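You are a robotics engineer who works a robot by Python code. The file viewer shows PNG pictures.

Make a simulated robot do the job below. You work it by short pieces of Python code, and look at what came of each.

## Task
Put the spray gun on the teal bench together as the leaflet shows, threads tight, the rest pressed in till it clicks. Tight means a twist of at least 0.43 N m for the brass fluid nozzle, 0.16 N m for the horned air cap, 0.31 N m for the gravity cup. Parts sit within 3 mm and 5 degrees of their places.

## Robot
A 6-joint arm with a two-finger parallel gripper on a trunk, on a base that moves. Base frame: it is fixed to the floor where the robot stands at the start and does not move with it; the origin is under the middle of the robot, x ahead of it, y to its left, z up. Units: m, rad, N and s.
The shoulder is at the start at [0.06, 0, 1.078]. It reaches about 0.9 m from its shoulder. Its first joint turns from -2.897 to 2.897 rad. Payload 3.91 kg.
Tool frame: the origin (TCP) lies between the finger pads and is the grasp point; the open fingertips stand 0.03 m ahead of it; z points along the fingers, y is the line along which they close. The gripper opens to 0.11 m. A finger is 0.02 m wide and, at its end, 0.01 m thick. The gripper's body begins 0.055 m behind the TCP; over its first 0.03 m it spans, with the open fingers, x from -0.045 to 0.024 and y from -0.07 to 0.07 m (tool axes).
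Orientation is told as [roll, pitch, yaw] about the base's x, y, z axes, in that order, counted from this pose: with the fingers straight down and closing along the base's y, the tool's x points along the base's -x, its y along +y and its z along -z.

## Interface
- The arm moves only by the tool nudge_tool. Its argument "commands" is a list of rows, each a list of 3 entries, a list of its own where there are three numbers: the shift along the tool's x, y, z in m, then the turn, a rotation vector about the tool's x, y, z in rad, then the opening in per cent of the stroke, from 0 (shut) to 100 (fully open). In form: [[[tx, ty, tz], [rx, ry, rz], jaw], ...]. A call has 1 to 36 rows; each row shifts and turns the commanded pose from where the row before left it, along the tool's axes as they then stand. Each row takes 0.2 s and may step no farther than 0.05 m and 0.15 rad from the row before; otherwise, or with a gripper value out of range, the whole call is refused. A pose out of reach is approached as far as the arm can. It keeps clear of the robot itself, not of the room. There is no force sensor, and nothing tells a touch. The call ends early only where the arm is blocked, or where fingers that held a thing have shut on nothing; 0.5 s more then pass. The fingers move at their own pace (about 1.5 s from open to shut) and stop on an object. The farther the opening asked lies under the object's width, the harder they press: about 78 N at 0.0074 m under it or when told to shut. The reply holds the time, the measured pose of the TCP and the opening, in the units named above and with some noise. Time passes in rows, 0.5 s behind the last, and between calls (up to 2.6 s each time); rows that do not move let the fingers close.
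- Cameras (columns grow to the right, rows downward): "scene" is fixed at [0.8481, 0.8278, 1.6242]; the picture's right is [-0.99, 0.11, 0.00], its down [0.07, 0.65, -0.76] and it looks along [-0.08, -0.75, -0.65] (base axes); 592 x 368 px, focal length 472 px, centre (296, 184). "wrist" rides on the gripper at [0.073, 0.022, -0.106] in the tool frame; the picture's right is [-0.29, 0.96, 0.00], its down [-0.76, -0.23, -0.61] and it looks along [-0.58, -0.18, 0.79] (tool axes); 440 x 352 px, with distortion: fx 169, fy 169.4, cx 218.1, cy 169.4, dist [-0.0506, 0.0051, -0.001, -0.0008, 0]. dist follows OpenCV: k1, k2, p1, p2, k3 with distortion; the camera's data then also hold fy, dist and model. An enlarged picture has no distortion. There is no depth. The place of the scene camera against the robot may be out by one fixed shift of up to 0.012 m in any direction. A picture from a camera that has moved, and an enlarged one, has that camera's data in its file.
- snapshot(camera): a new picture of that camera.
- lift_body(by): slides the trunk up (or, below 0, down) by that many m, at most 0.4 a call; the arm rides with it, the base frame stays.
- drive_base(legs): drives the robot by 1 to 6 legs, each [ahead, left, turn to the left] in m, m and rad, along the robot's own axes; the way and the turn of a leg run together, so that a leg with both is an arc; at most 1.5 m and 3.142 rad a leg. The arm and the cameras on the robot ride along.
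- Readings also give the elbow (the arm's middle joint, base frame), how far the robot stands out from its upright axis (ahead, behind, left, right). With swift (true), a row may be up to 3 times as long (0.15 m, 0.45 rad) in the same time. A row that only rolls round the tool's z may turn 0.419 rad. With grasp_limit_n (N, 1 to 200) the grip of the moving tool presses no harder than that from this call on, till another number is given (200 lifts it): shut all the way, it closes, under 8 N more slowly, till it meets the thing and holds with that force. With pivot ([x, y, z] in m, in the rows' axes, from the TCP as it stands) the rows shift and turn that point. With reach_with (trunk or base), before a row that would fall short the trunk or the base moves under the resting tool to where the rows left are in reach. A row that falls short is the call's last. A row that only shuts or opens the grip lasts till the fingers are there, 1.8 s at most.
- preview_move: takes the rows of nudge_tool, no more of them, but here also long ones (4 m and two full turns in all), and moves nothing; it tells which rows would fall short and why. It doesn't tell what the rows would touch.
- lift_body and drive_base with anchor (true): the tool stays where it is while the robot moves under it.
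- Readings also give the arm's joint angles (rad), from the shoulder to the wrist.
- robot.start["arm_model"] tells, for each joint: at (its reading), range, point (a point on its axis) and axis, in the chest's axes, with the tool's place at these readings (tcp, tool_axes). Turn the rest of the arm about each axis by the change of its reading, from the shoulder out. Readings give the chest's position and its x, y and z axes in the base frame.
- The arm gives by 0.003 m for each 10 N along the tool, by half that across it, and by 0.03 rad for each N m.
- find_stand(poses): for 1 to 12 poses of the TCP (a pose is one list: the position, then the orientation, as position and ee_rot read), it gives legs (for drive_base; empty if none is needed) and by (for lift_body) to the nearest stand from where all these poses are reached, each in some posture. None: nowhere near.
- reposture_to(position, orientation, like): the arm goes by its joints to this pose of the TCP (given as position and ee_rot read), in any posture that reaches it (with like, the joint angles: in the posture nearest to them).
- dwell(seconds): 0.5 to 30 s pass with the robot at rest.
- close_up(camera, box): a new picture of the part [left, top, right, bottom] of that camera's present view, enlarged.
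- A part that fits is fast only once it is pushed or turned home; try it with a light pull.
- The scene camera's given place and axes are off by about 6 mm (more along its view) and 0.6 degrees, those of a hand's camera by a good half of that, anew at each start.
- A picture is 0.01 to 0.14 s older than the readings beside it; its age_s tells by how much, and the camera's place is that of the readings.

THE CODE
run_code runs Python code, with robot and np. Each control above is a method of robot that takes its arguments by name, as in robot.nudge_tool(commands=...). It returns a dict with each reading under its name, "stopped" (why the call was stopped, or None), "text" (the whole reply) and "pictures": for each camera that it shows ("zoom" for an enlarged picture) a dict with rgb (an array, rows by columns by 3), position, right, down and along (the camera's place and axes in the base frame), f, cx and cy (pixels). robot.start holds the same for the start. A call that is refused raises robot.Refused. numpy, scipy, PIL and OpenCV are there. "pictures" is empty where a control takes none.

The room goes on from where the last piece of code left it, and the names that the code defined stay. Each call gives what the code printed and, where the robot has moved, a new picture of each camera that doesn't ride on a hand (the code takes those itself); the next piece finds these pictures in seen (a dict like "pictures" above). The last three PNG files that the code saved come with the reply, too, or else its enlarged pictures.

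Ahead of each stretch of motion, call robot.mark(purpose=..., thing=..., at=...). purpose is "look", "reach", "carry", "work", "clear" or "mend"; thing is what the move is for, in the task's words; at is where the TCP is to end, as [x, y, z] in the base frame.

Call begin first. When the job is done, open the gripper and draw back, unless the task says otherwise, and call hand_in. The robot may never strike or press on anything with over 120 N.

Request:
begin()

```text
The code runs in /workdir/runs/start0.
t: 0.0
position: [0.3656, -0.0647, 1.2235]
ee_rot: [0.0, 0.001, 0.0]
finger_gap: 0.11
joint angles: [0.211, 0.014, 0.0, 1.51, 0.0, 1.618, -0.211]
elbow: [0.0344, 0.0065, 1.4419]
trunk travel left (down, up): [-0.518, 0.072]
robot x, y, heading: [0.0002, -0.0028, 0.002]
stands out: [0.411, 0.296, 0.296, 0.296]
chest position: [-0.0001, 0.0016, 1.0776]
chest axes: [[1.0, 0.0, -0.0001], [0.0, 1.0, -0.0004], [0.0001, 0.0004, 1.0]]
at 0 s; pictures: scene
```

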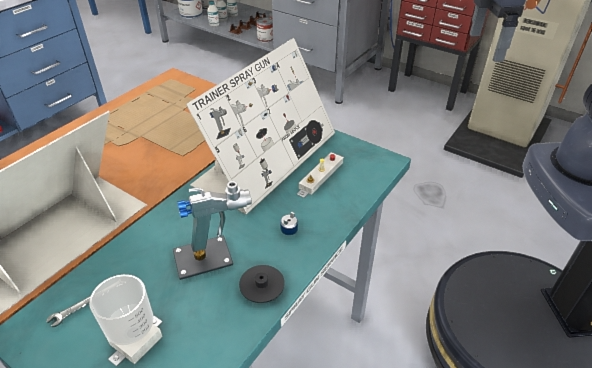

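```python
print(robot.start.keys())
print(robot.start['arm_model'])
print(robot.start['text'])
from PIL import Image
def save(p,name):
    Image.fromarray(np.asarray(p['rgb']).astype(np.uint8)).save(name)
r=robot.close_up(camera='scene',box=[180,30,345,215])
p=r['pictures']['zoom']; print({k:v for k,v in p.items() if k!='rgb'},p['rgb'].shape)
save(p,'a.png')
r=robot.snapshot(camera='wrist'); p=r['pictures']['wrist']; print({k:v for k,v in p.items() if k!='rgb'}); save(p,'b.png')
```

```text
dict_keys(['stopped', 'text', 't', 'position', 'ee_rot', 'finger_gap', 'joint angles', 'elbow', 'trunk travel left (down, up)', 'robot x, y, heading', 'stands out', 'chest position', 'chest axes', 'pictures', 'arm_model'])
{'at': [0.21118, 0.01431, 0.0, 1.50901, 0.0, 1.61809, -0.21101], 'range': [[-2.86234, 2.86234], [-1.46608, 2.05949], [0.0, 0.0], [0.03491, 2.6529], [-2.86234, 2.86234], [-2.00713, 2.00713], [-3.00197, 3.00197]], 'point': [[0.0599, -0.0003, -0.1655], [0.0598, -0.0004, 0.0002], [0.0614, -0.0008, 0.1094], [0.0356, 0.0047, 0.3646], [0.142, -0.0181, 0.3397], [0.3651, -0.066, 0.3505], [0.3651, -0.0659, 0.2805]], 'axis': [[0.0001, 0.0004, -1.0], [0.2096, 0.9778, 0.0004], [0.0, 0.0, 0.0], [0.2096, 0.9778, 0.0004], [0.9767, -0.2093, 0.0475], [0.2096, 0.9778, 0.0003], [0.0002, 0.0003, -1.0]], 'slides': [False, False, False, False, False, False, False], 'tcp': [0.3652, -0.0659, 0.1455], 'tool_axes': [[-1.0, 0.0, -0.0002], [0.0, 1.0, 0.0003], [0.0002, 0.0003, -1.0]]}
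t: 0.0
position: [0.3656, -0.0647, 1.2235]
ee_rot: [0.0, 0.001, 0.0]
finger_gap: 0.11
joint angles: [0.211, 0.014, 0.0, 1.51, 0.0, 1.618, -0.211]
elbow: [0.0344, 0.0065, 1.4419]
trunk travel left (down, up): [-0.518, 0.072]
robot x, y, heading: [0.0002, -0.0028, 0.002]
stands out: [0.411, 0.296, 0.296, 0.296]
chest position: [-0.0001, 0.0016, 1.0776]
chest axes: [[1.0, 0.0, -0.0001], [0.0, 1.0, -0.0004], [0.0001, 0.0004, 1.0]]
{'position': array([0.8481, 0.8278, 1.6242]), 'right': array([-0.9942,  0.1078,  0.    ]), 'down': array([ 0.0703,  0.6486, -0.7578]), 'along': array([-0.0817, -0.7534, -0.6524]), 'f': 939.6, 'cx': 362.6, 'cy': 306.3, 'age_s': 0.118} (368, 592, 3)
{'position': array([ 0.2931, -0.0424,  1.3285]), 'right': array([2.906e-01, 9.569e-01, 4.000e-04]), 'down': array([ 0.7603, -0.2312,  0.6071]), 'along': array([ 0.5809, -0.1761, -0.7946]), 'f': 169.0, 'cx': 218.1, 'cy': 169.4, 'fy': 169.4, 'dist': array([-0.0506,  0.0051, -0.001 , -0.0008,  0.    ]), 'model': 'radial', 'age_s': 0.1}
at 0 s; pictures: a.png, b.png
```

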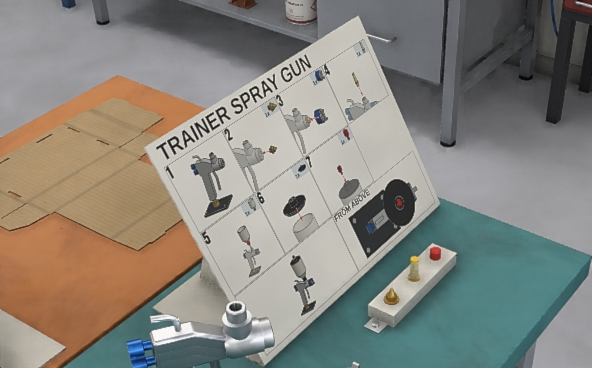

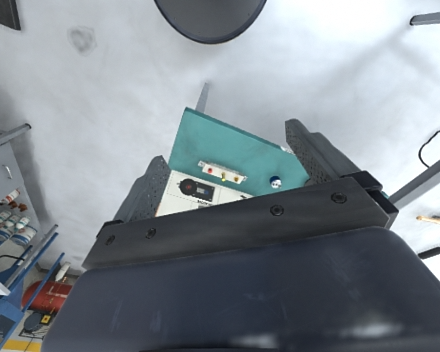

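```python
def zoom(box,name=None,cam='scene'):
    r=robot.close_up(camera=cam,box=box); p=r['pictures']['zoom']
    if name: 
        im=Image.fromarray(np.asarray(p['rgb']).astype(np.uint8))
        im=im.resize((im.width*2,im.height*2),Image.BICUBIC); im.save(name)
    return p
zoom([190,80,289,141],'a.png');zoom([240,45,339,106],'b.png');zoom([215,115,314,176],'c.png')
```

```text
at 0 s; pictures: a.png, b.png, c.png
```

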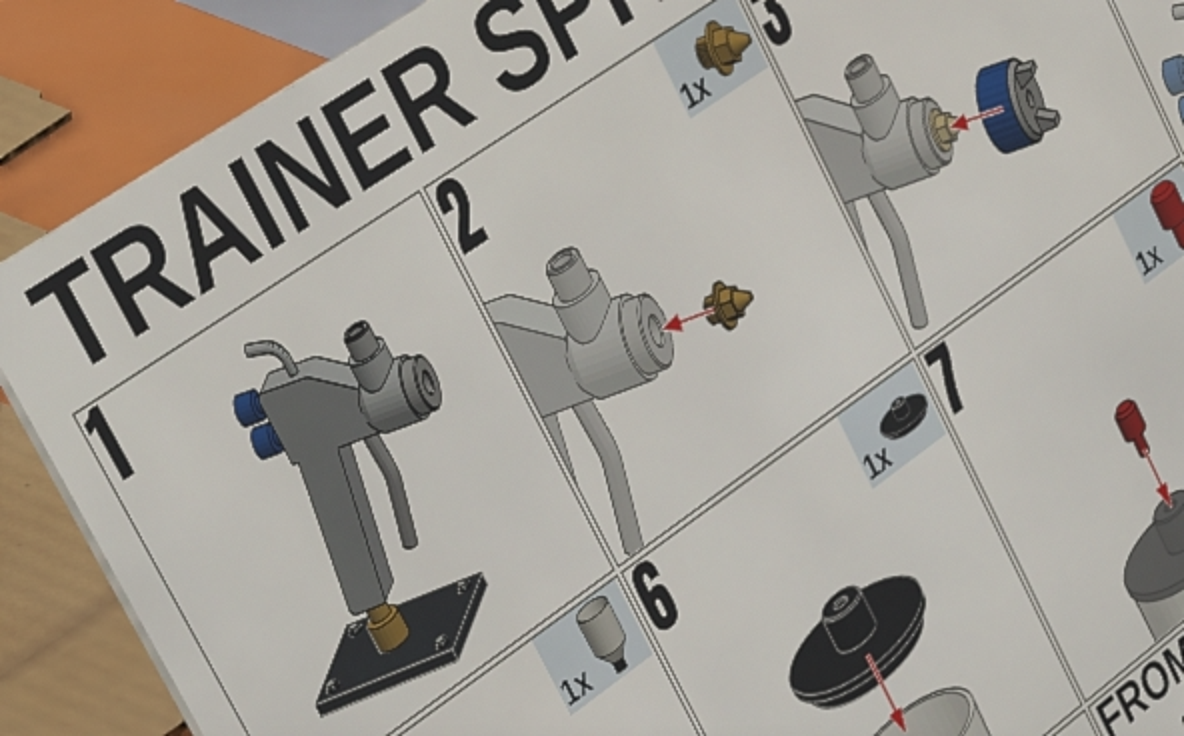

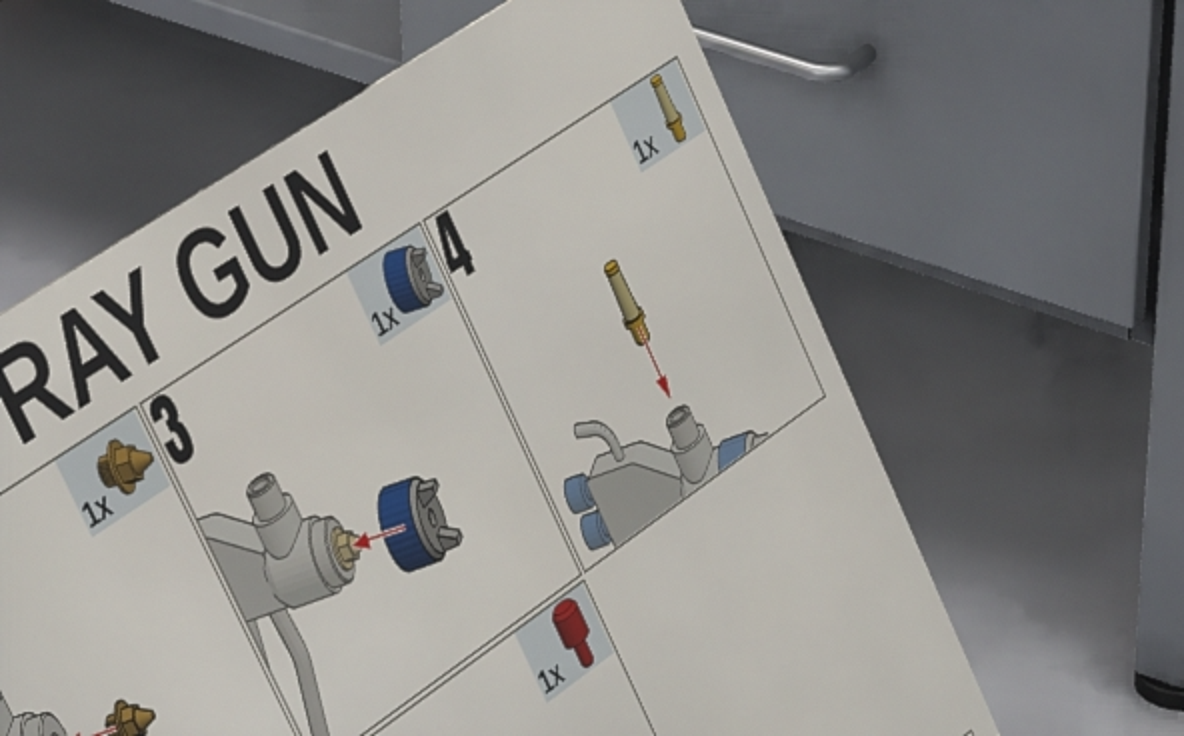

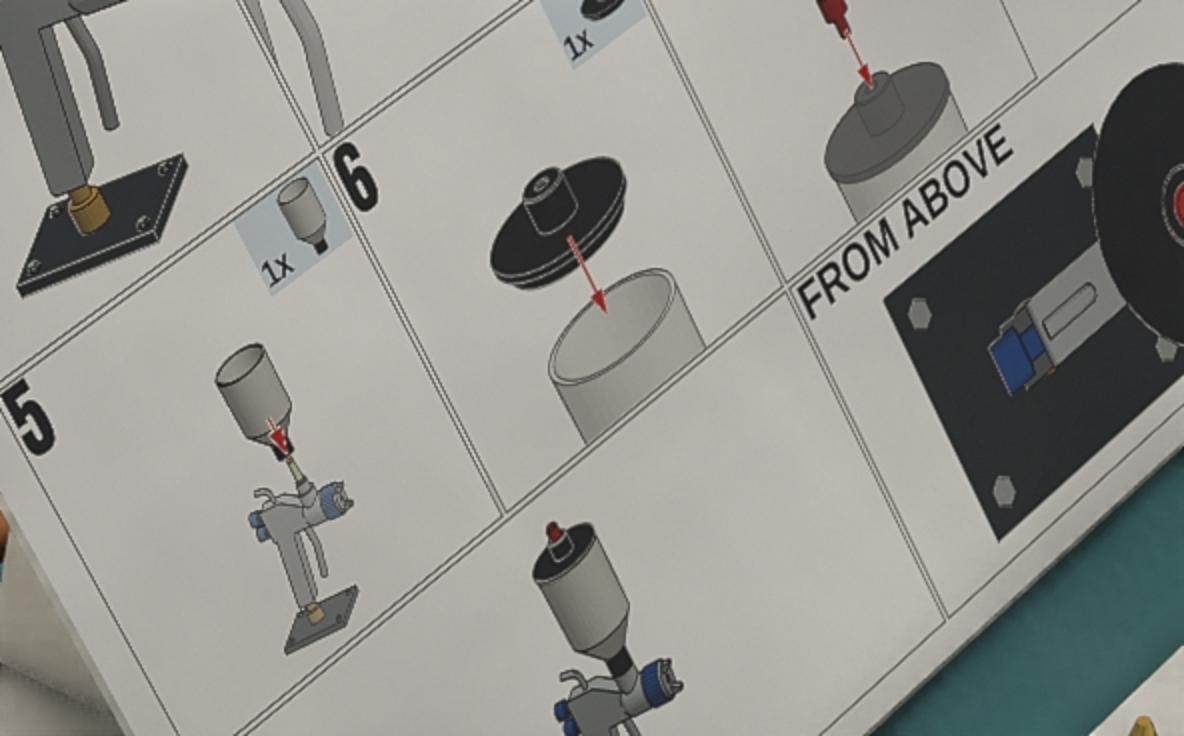

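```python
zoom([260,110,359,171],'a.png');zoom([225,150,324,211],'b.png');zoom([270,140,369,201],'c.png')
```

```text
at 0 s; pictures: a.png, b.png, c.png
```

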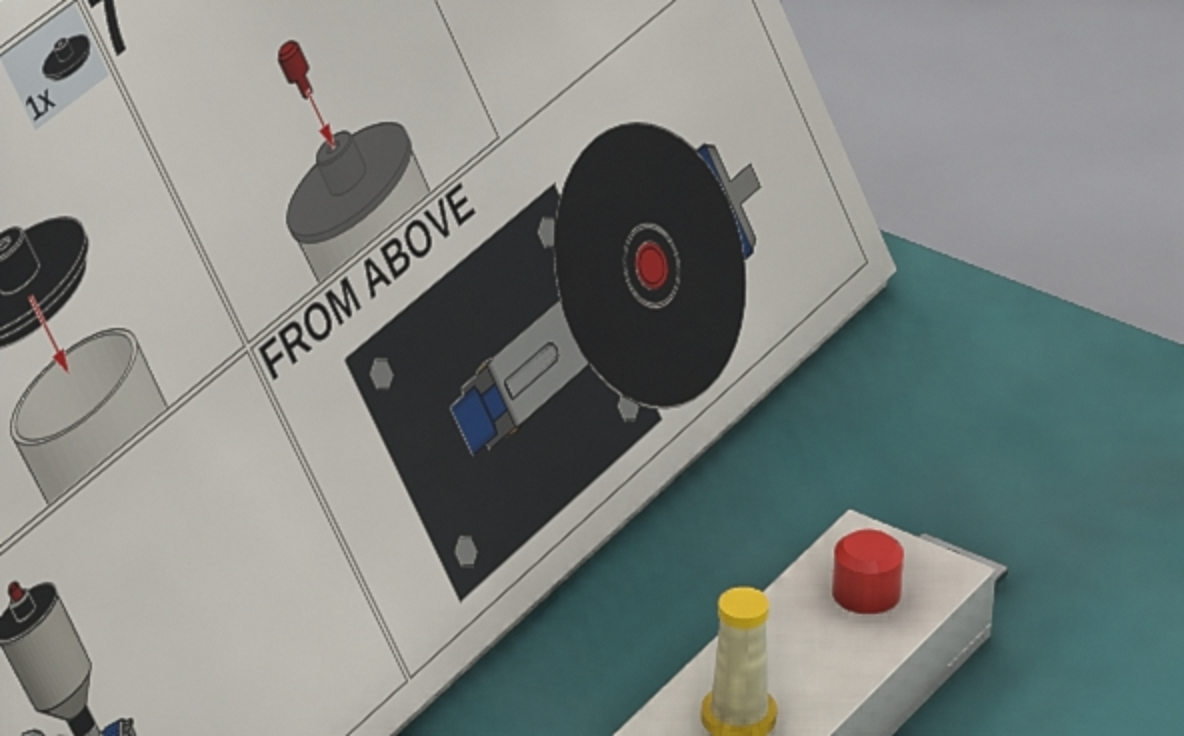

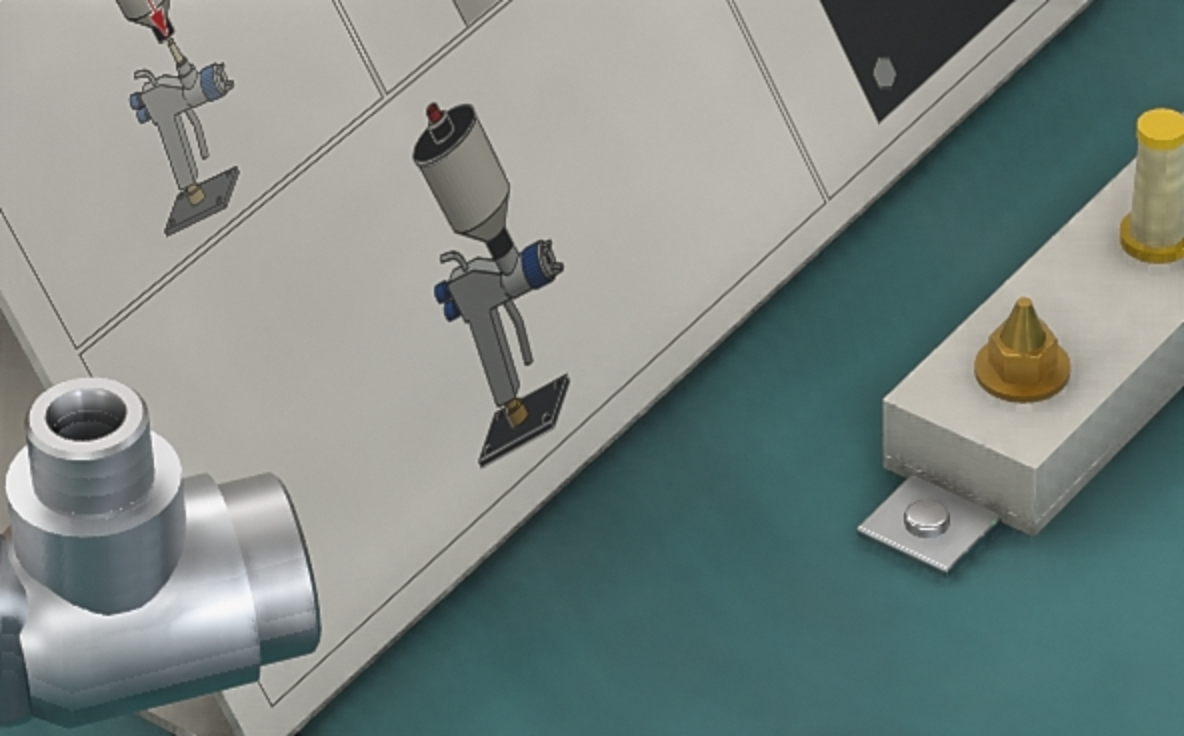

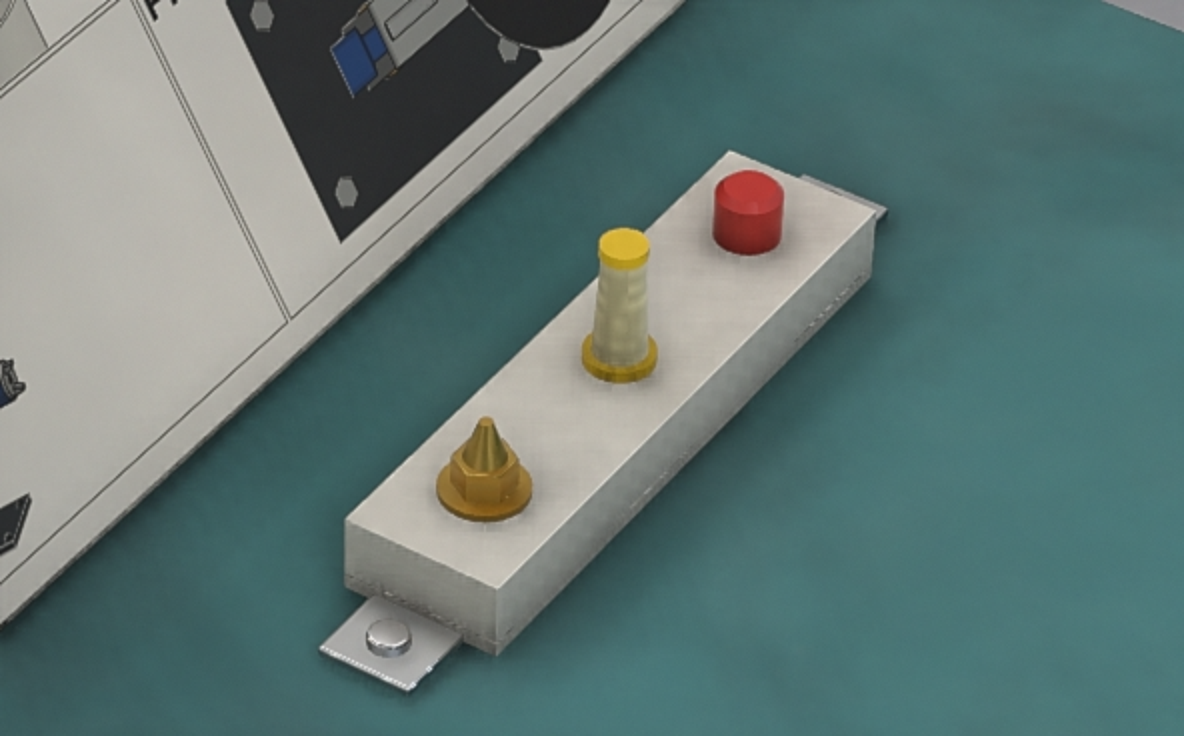

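```python
zoom([168,172,267,233],'a.png');zoom([160,225,259,286],'b.png');zoom([240,195,339,256],'c.png')
```

```text
at 0 s; pictures: a.png, b.png, c.png
```

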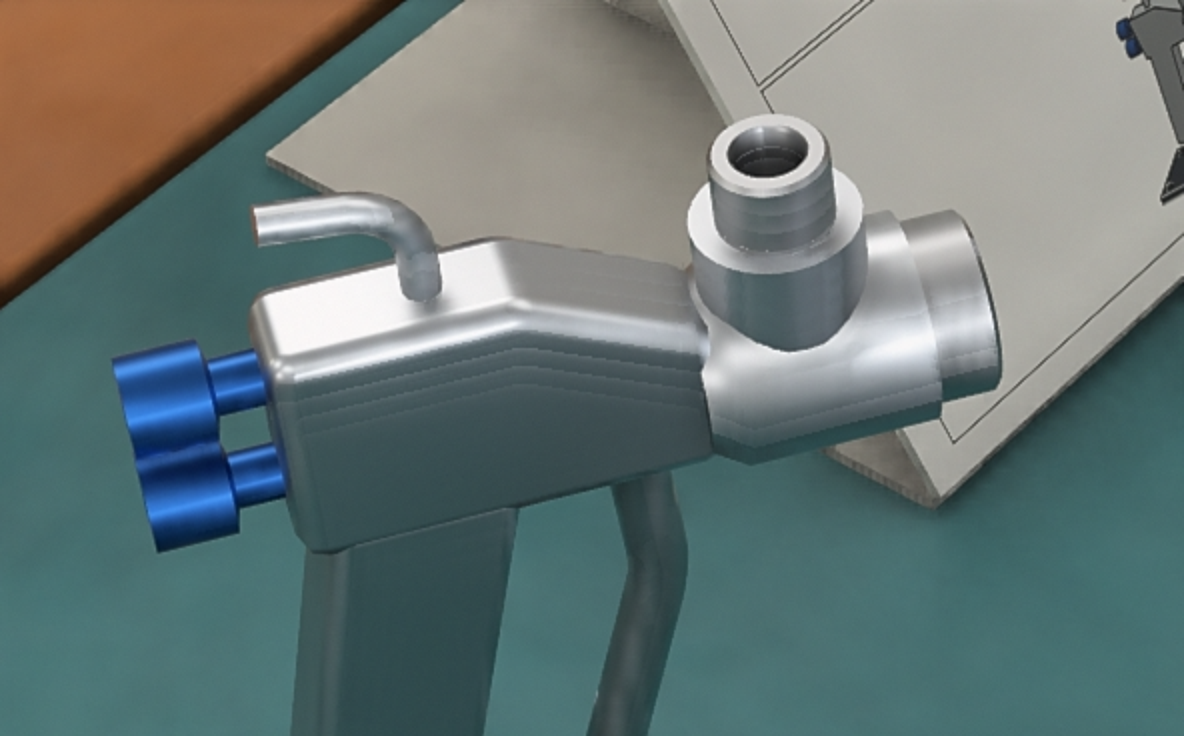

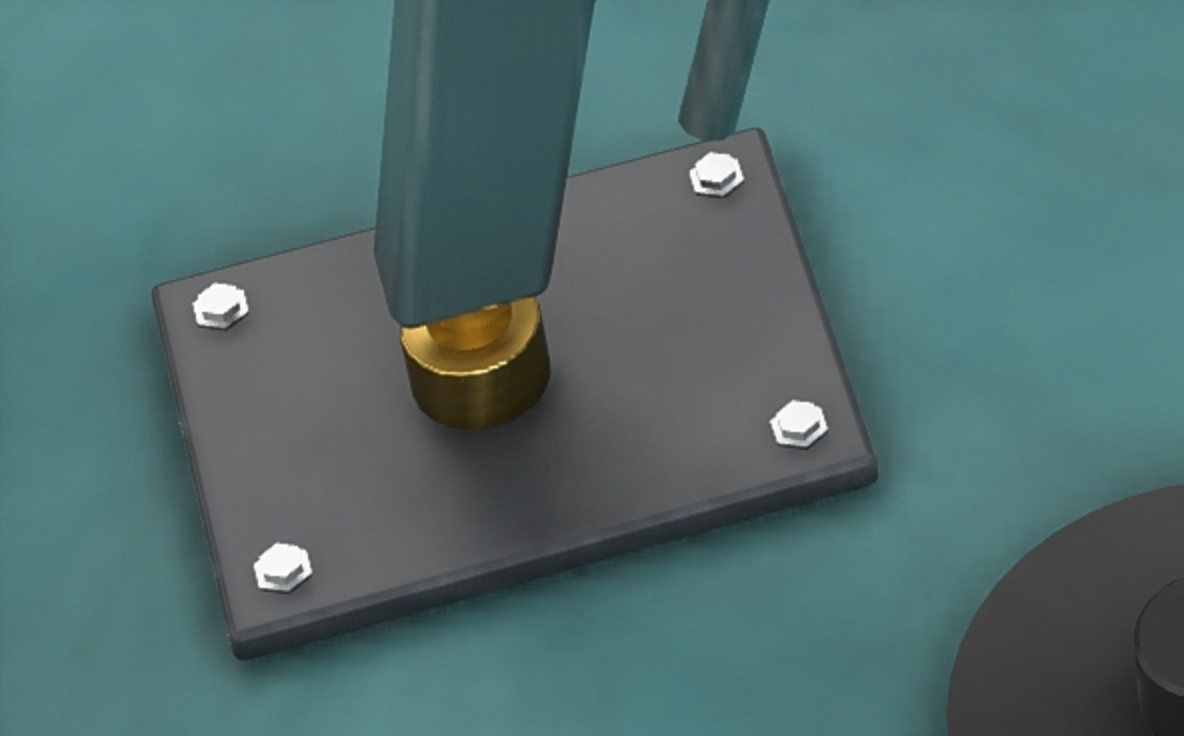

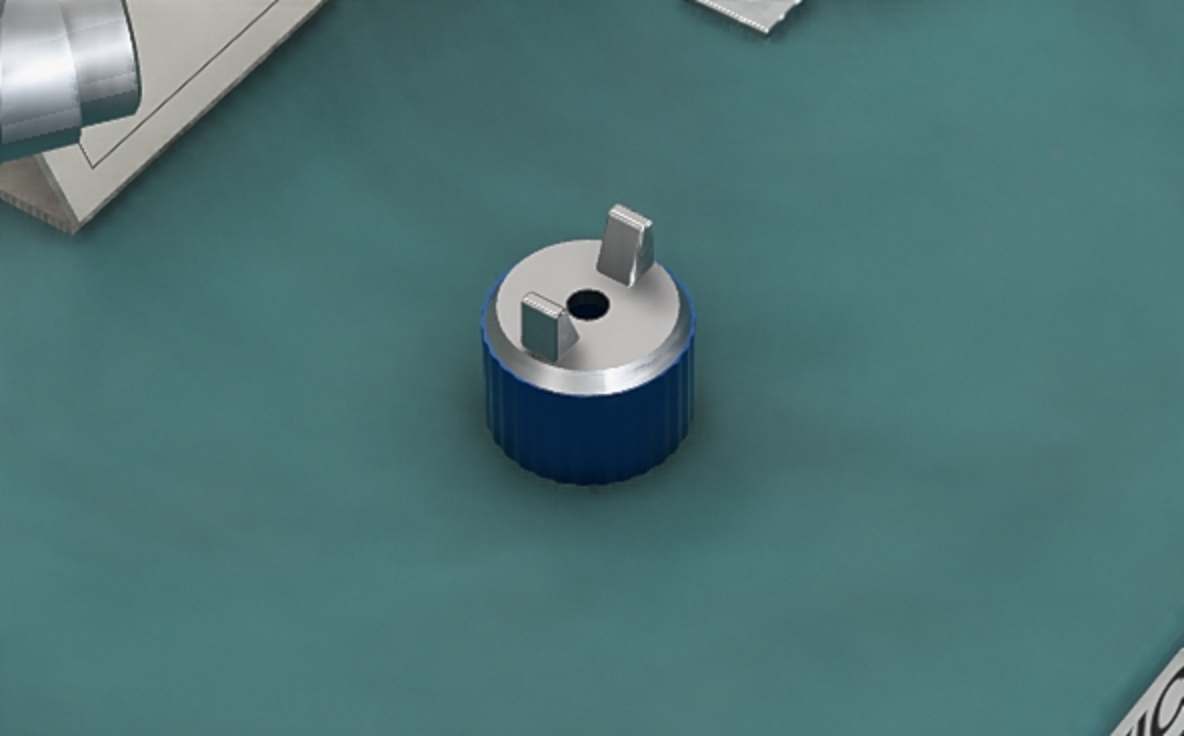

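```python
zoom([212,255,311,316],'a.png');zoom([50,268,210,368],'b.png');zoom([30,280,129,341],'c.png')
```

```text
at 0 s; pictures: a.png, b.png, c.png
```

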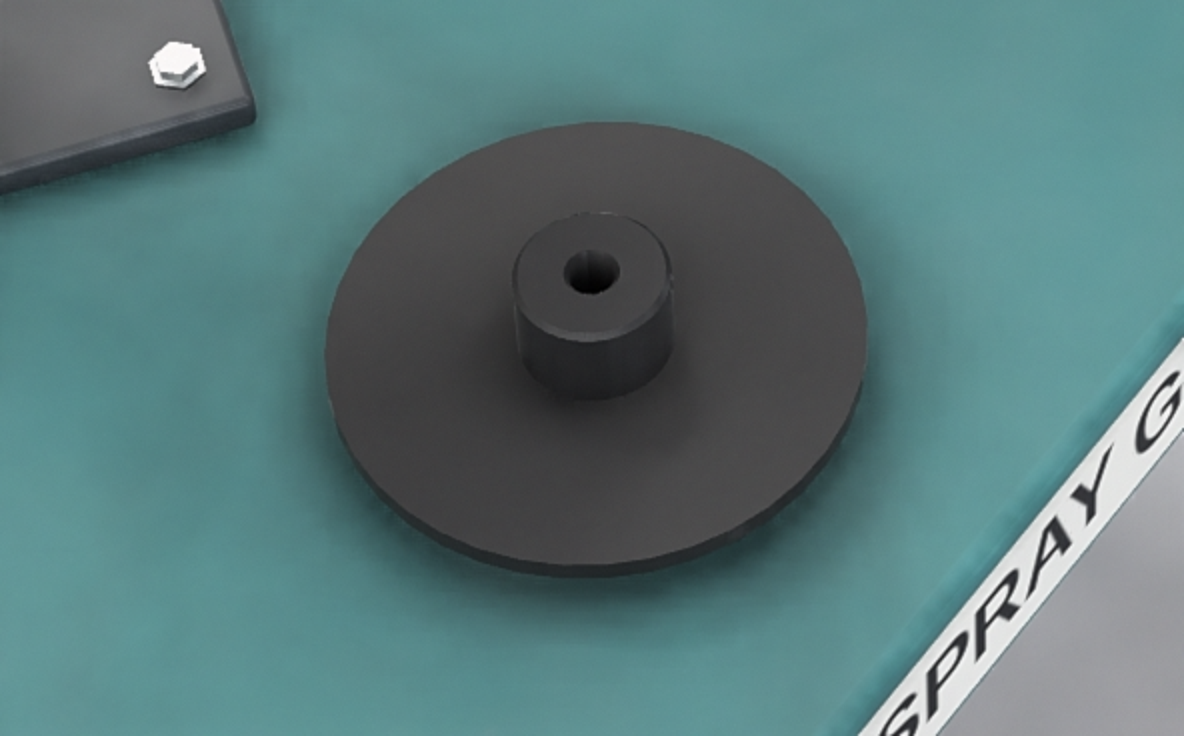

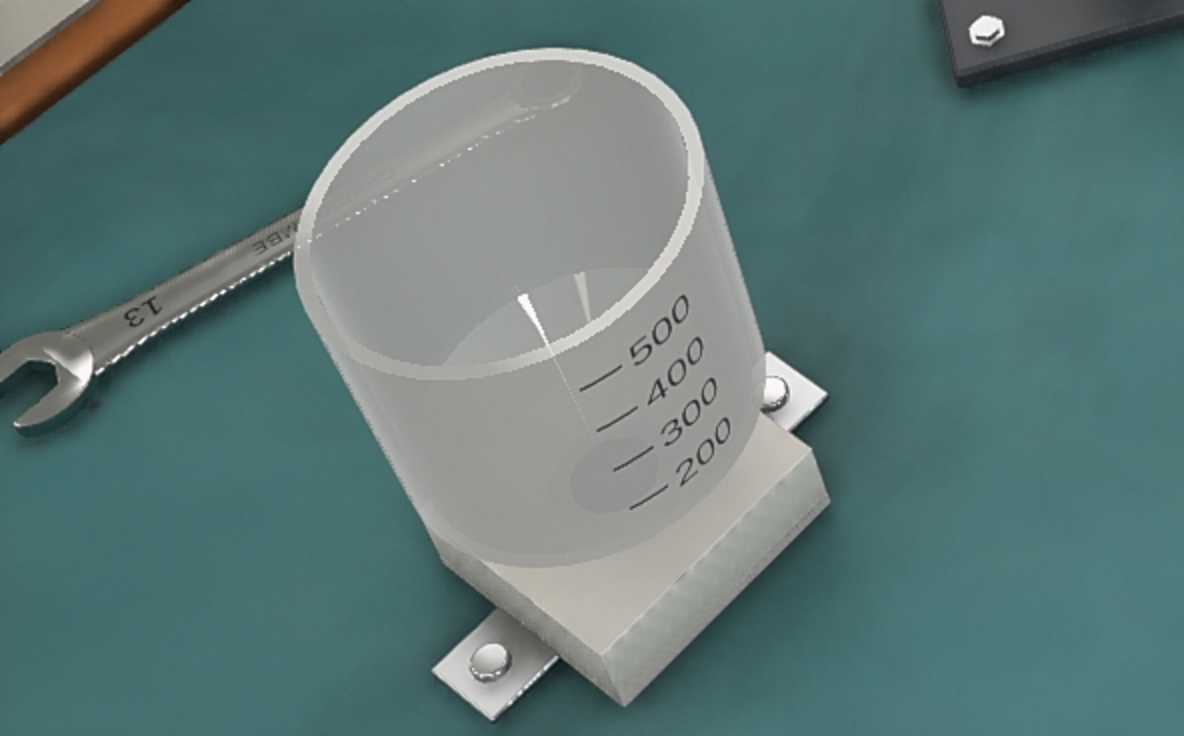

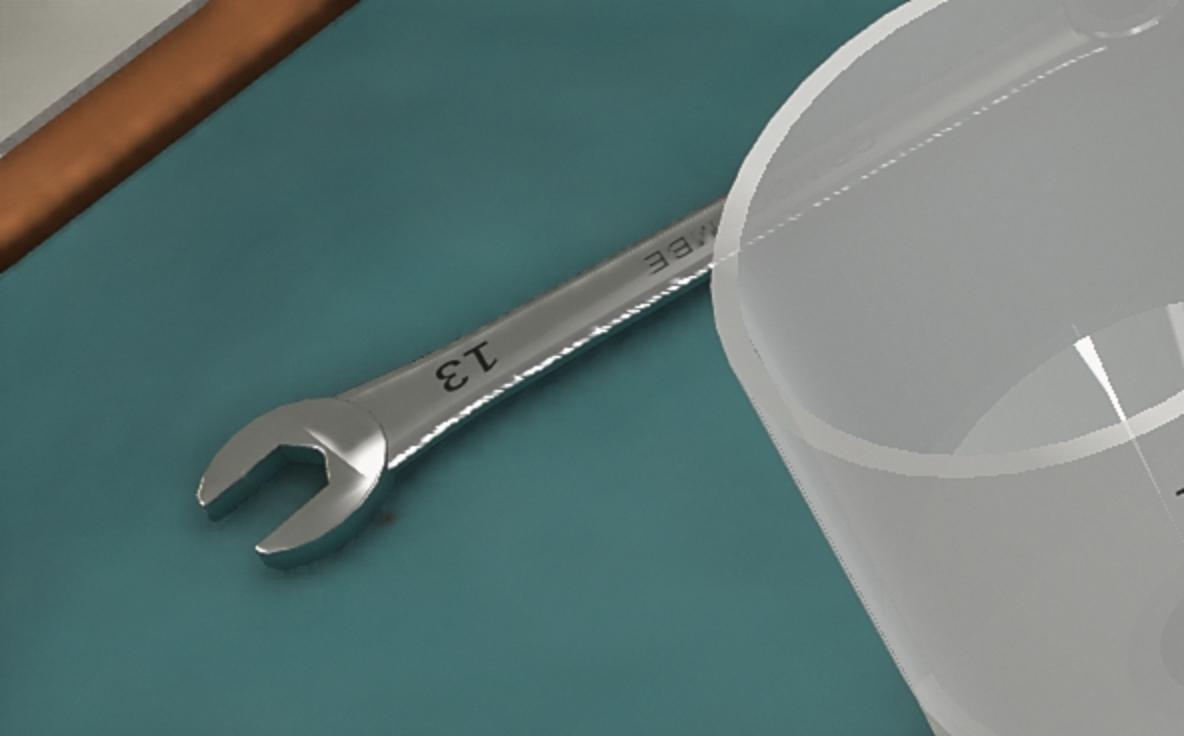

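```python
import cv2, pickle
from scipy.spatial.transform import Rotation as Rot
PICS={}
def zoom(box,name=None,cam='scene',key=None,sc=2):
    r=robot.close_up(camera=cam,box=[float(b) for b in box]); p=r['pictures']['zoom']
    p['reading']={k:v for k,v in r.items() if k not in('pictures','text')}
    p['cam']=cam
    if name: 
        im=Image.fromarray(np.asarray(p['rgb']).astype(np.uint8))
        im=im.resize((im.width*sc,im.height*sc),Image.BICUBIC); im.save(name)
    if key: PICS[key]=p
    return p
def info(p): print({k:v for k,v in p.items() if k not in('rgb',)},p['rgb'].shape)
p=zoom([185,142,258,200],'a.png','wrist','w0_block');info(p)
p=zoom([240,150,313,208],'b.png','wrist','w0_cap');info(p)
p=zoom([150,95,320,231],'c.png','wrist','w0_all');info(p)
```

```text
{'position': array([ 0.2931, -0.0424,  1.3285]), 'right': array([2.906e-01, 9.569e-01, 4.000e-04]), 'down': array([ 0.7603, -0.2312,  0.6071]), 'along': array([ 0.5809, -0.1761, -0.7946]), 'f': 1013.9, 'cx': 199.3, 'cy': 165.2, 'age_s': 0.1, 'reading': {'stopped': None, '6.00 times; it has an f, cx and cy of its own': ''}, 'cam': 'wrist'} (351, 440, 3)
{'position': array([ 0.2931, -0.0424,  1.3285]), 'right': array([2.906e-01, 9.569e-01, 4.000e-04]), 'down': array([ 0.7603, -0.2312,  0.6071]), 'along': array([ 0.5809, -0.1761, -0.7946]), 'f': 992.0, 'cx': -129.0, 'cy': 117.6, 'age_s': 0.1, 'reading': {'stopped': None, '5.87 times; it has an f, cx and cy of its own': ''}, 'cam': 'wrist'} (351, 440, 3)
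{'position': array([ 0.2931, -0.0424,  1.3285]), 'right': array([2.906e-01, 9.569e-01, 4.000e-04]), 'down': array([ 0.7603, -0.2312,  0.6071]), 'along': array([ 0.5809, -0.1761, -0.7946]), 'f': 424.9, 'cx': 175.0, 'cy': 191.7, 'age_s': 0.1, 'reading': {'stopped': None, '2.51 times; it has an f, cx and cy of its own': ''}, 'cam': 'wrist'} (351, 440, 3)
at 0 s; pictures: a.png, b.png, c.png
```

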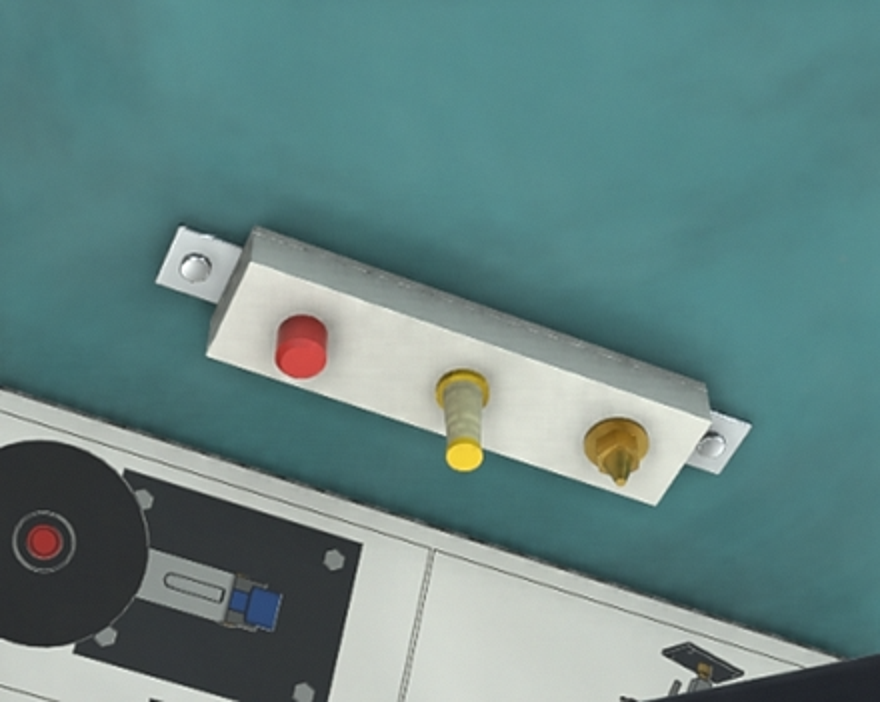

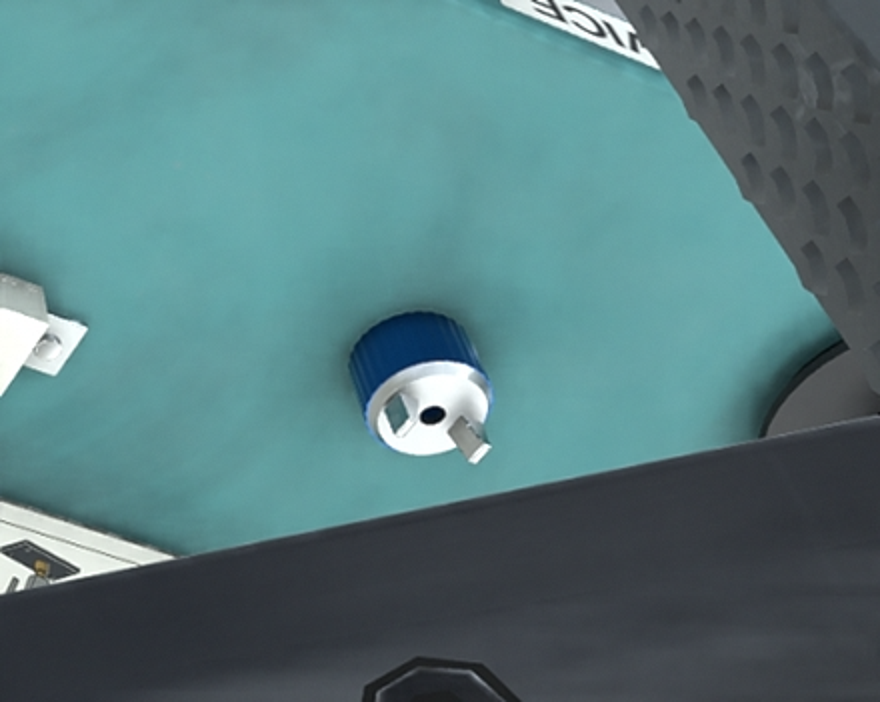

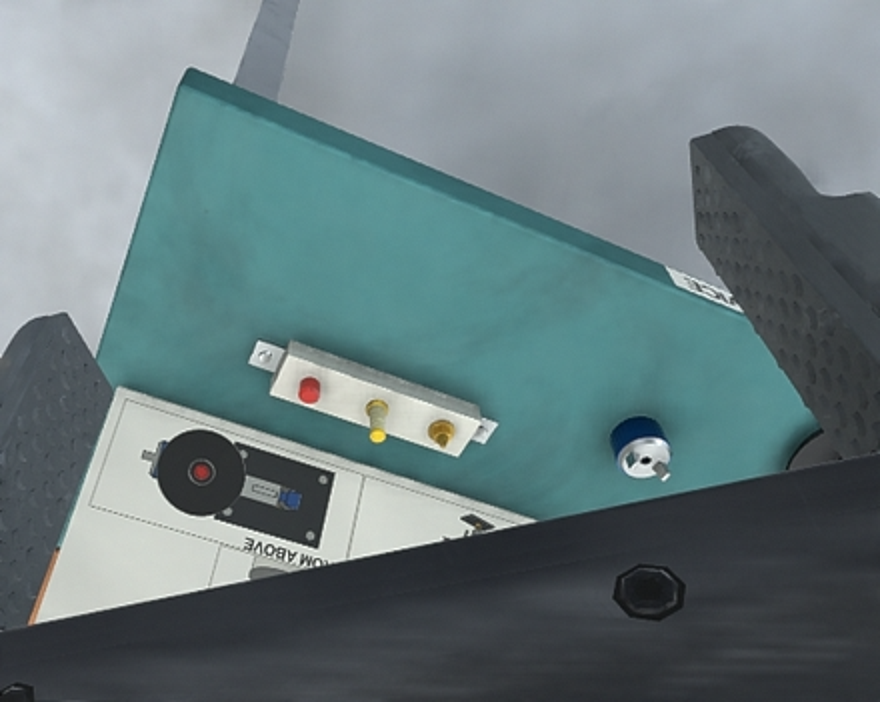

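```python
for k,b in dict(s_block=[270,140,369,201],s_gun=[168,172,267,233],s_plate=[160,225,259,286],s_cap=[240,195,339,256],s_lid=[212,255,311,316],s_cup=[50,268,210,368]).items():
    p=zoom(b,key=k); print(k,p['f'],p['cx'],p['cy'])
def ray(p,u,v,sc=2):
    if isinstance(p,str): p=PICS[p]
    d=p['along']+p['right']*(u/sc-p['cx'])/p['f']+p['down']*(v/sc-p['cy'])/p['f']
    return np.array(p['position']),d/np.linalg.norm(d)
def tri(*rays):
    A=np.zeros((3,3));b=np.zeros(3)
    for o,d in rays:
        M=np.eye(3)-np.outer(d,d);A+=M;b+=M@o
    x=np.linalg.solve(A,b)
    return x,[np.linalg.norm(np.cross(x-o,d)) for o,d in rays]
def onz(r,z):
    o,d=r; return o+d*(z-o[2])/d[2]
def proj(p,X,sc=2):
    if isinstance(p,str): p=PICS[p]
    d=np.asarray(X)-p['position']; z=d@p['along']
    return np.stack([(p['cx']+p['f']*(d@p['right'])/z)*sc,(p['cy']+p['f']*(d@p['down'])/z)*sc],-1)
np.set_printoptions(precision=4,suppress=True,linewidth=150)
pairs={'noz_tip':('s_block',486,421,'w0_block',621,482),'filt_top':('s_block',624,243,'w0_block',464,456),'plug_top':('s_block',749,188,'w0_block',301,358),
'blk1':('s_block',498,589,'w0_block',710,420),'blk2':('s_block',345,520,'w0_block',657,506),'blk3':('s_block',729,151,'w0_block',206,355),'blk4':('s_block',875,210,'w0_block',251,261),
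'blk1b':('s_block',497,655,'w0_block',706,384),'bolt':('s_block',388,633,'w0_block',711,446),'tab':('s_block',410,689,'w0_block',751,424),'tab2':('s_block',320,648,'w0_block',718,474),
'caphole':('s_cap',588,304,'w0_cap',432,414)}
for k,(a,u,v,b,u2,v2) in pairs.items():
    x,e=tri(ray(a,u,v),ray(b,u2,v2)); print(k,x,np.round(e,4))
```

```text
s_block 2824.4 155.5 264.7
s_gun 2824.4 765.4 73.4
s_plate 2824.4 813.3 -243.6
s_cap 2824.4 334.9 -64.2
s_lid 2824.4 502.3 -422.9
s_cup 1738.2 906.9 -309.1
noz_tip [ 0.7125 -0.0961  0.8551] [0.0035 0.0035]
filt_top [ 0.6768 -0.137   0.8685] [0.0034 0.0034]
plug_top [ 0.6413 -0.1772  0.85  ] [0.0031 0.0031]
blk1 [ 0.7137 -0.0655  0.834 ] [0.0036 0.0036]
blk2 [ 0.7435 -0.0895  0.8356] [0.0035 0.0035]
blk3 [ 0.6404 -0.2079  0.8378] [0.0034 0.0034]
blk4 [ 0.611  -0.1829  0.8374] [0.0037 0.0037]
blk1b [ 0.7138 -0.0646  0.8161] [0.0037 0.0037]
bolt [ 0.7365 -0.0684  0.8208] [0.0033 0.0033]
tab [ 0.7336 -0.054   0.8175] [0.0035 0.0035]
tab2 [ 0.7513 -0.0686  0.8181] [0.0036 0.0036]
caphole [0.7819 0.0484 0.8429] [0.0033 0.0033]
at 0 s; pictures: 022_zoom.png, 023_zoom.png, 024_zoom.png
```

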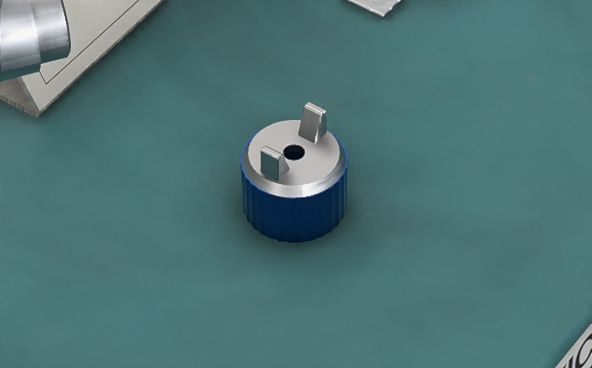

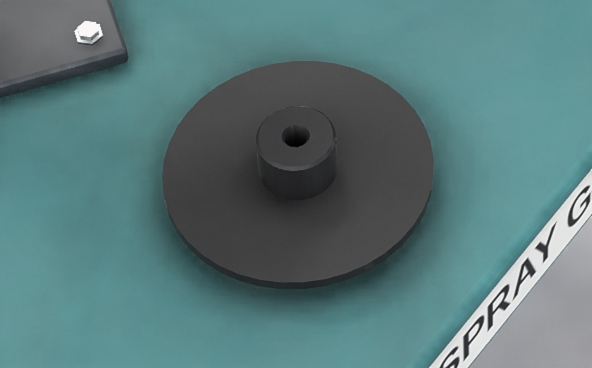

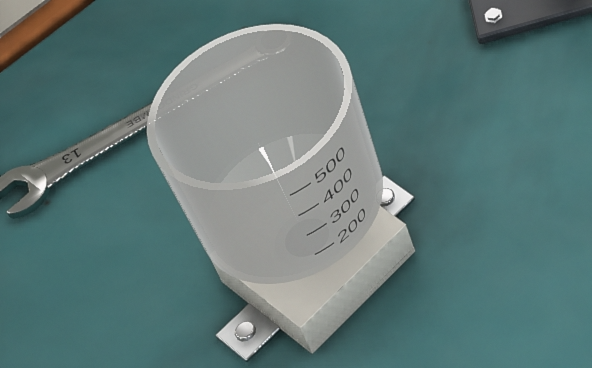

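```python
ZB=0.816
S0=robot.start['pictures']['scene']
for n,(u,v) in dict(corner=(410,160),edge=(247,368),far=(335,129),leafL=(246,214),leafR=(335,133)).items(): print(n,onz(ray(S0,u,v,1),ZB))
bolts=[onz(ray('s_plate',u,v),ZB+0.012) for u,v in[(219,299),(716,168),(799,417),(282,560)]]
print(np.array(bolts)); 
for i in range(4):
    d=bolts[(i+1)%4]-bolts[i]; print(np.linalg.norm(d),np.degrees(np.arctan2(d[1],d[0])))
c=np.mean(bolts,0); g=(bolts[1]-bolts[0]+bolts[2]-bolts[3]); g/=np.linalg.norm(g); n=np.cross([0,0,1],g)
print(c,g)
def onplane(r,c,n):
    o,d=r; return o+d*((c-o)@n)/(d@n)
for nme,(u,v) in dict(inlet=(768,151),inletbase=(776,215),front_top=(955,209),front_bot=(997,390),front_c=(976,299),k1=(122,405),k2=(148,502),hook=(256,225)).items():
    X=onplane(ray('s_gun',u,v),c,n); print(nme,X,(X-c)@g,X[2]-ZB)
print('lid',onz(ray('s_lid',596,343),ZB+0.012),onz(ray('s_lid',326,343),ZB+0.012),onz(ray('s_lid',867,343),ZB+0.012))
print('cupblock',[onz(ray('s_cup',u,v),ZB) for u,v in [(625,708),(830,501),(492,722),(431,669),(829,397)]])
```

```text
corner [ 0.4199 -0.1732  0.816 ]
edge [0.8897 0.3912 0.816 ]
far [ 0.6017 -0.347   0.816 ]
leafL [ 0.8804 -0.007   0.816 ]
leafR [ 0.6053 -0.326   0.816 ]
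[[1.0328 0.1029 0.828 ]
 [0.9414 0.0797 0.828 ]
 [0.9255 0.1431 0.828 ]
 [1.0168 0.1662 0.828 ]]
0.09434016026004192 -165.7734595080345
0.06530704142806928 104.06483183910106
0.09417690296559832 14.228259278710587
0.06530960988245924 -75.79193677838148
[0.9791 0.123  0.828 ] [-0.9693 -0.2458  0.    ]
inlet [0.8978 0.1024 1.007 ] 0.08386652118935468 0.19101193610120848
inletbase [0.8977 0.1024 0.9927] 0.08396075908540032 0.1767044667398705
front_top [0.8679 0.0948 0.9846] 0.11477596920731606 0.1685930578373832
front_bot [0.8633 0.0936 0.9406] 0.11943636109269477 0.12456622239144532
front_c [0.8656 0.0942 0.963 ] 0.1170783104911414 0.14703016128304747
k1 [1.0057 0.1297 0.9853] -0.027420578348727676 0.16927227321381955
k2 [1.005  0.1296 0.9628] -0.026736096889167667 0.14676251931979534
hook [0.9798 0.1232 1.0166] -0.0006655978972207486 0.2005817442369543
lid [0.853  0.2152 0.828 ] [0.8996 0.2101 0.828 ] [0.8062 0.2202 0.828 ]
cupblock [array([1.0928, 0.3618, 0.816 ]), array([1.0485, 0.3093, 0.816 ]), array([1.1248, 0.362 , 0.816 ]), array([1.1424, 0.3461, 0.816 ]), array([1.052 , 0.2778, 0.816 ])]
at 0 s; pictures: none, as the robot has not moved
```

```python
p=zoom([220,0,440,260],'a.png','wrist','w0_floor')
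im=cv2.imread('a.png')
for cx,cy in [(0.43,0.43),(0.18,0.25),(0,0)]:
    pts=np.array([[cx+0.3*np.cos(a),cy+0.3*np.sin(a),0] for a in np.linspace(0,6.283,60)])
    cv2.polylines(im,[proj(p,pts).astype(np.int32)],True,(0,0,255),1)
cv2.imwrite('a.png',im)
zoom([432,0,592,100],'b.png')
zoom([300,170,330,189],'c.png',key='s_noz')
print(PICS['s_noz']['f'])
```

```text
7557.3
at 0 s; pictures: a.png, b.png, c.png
```

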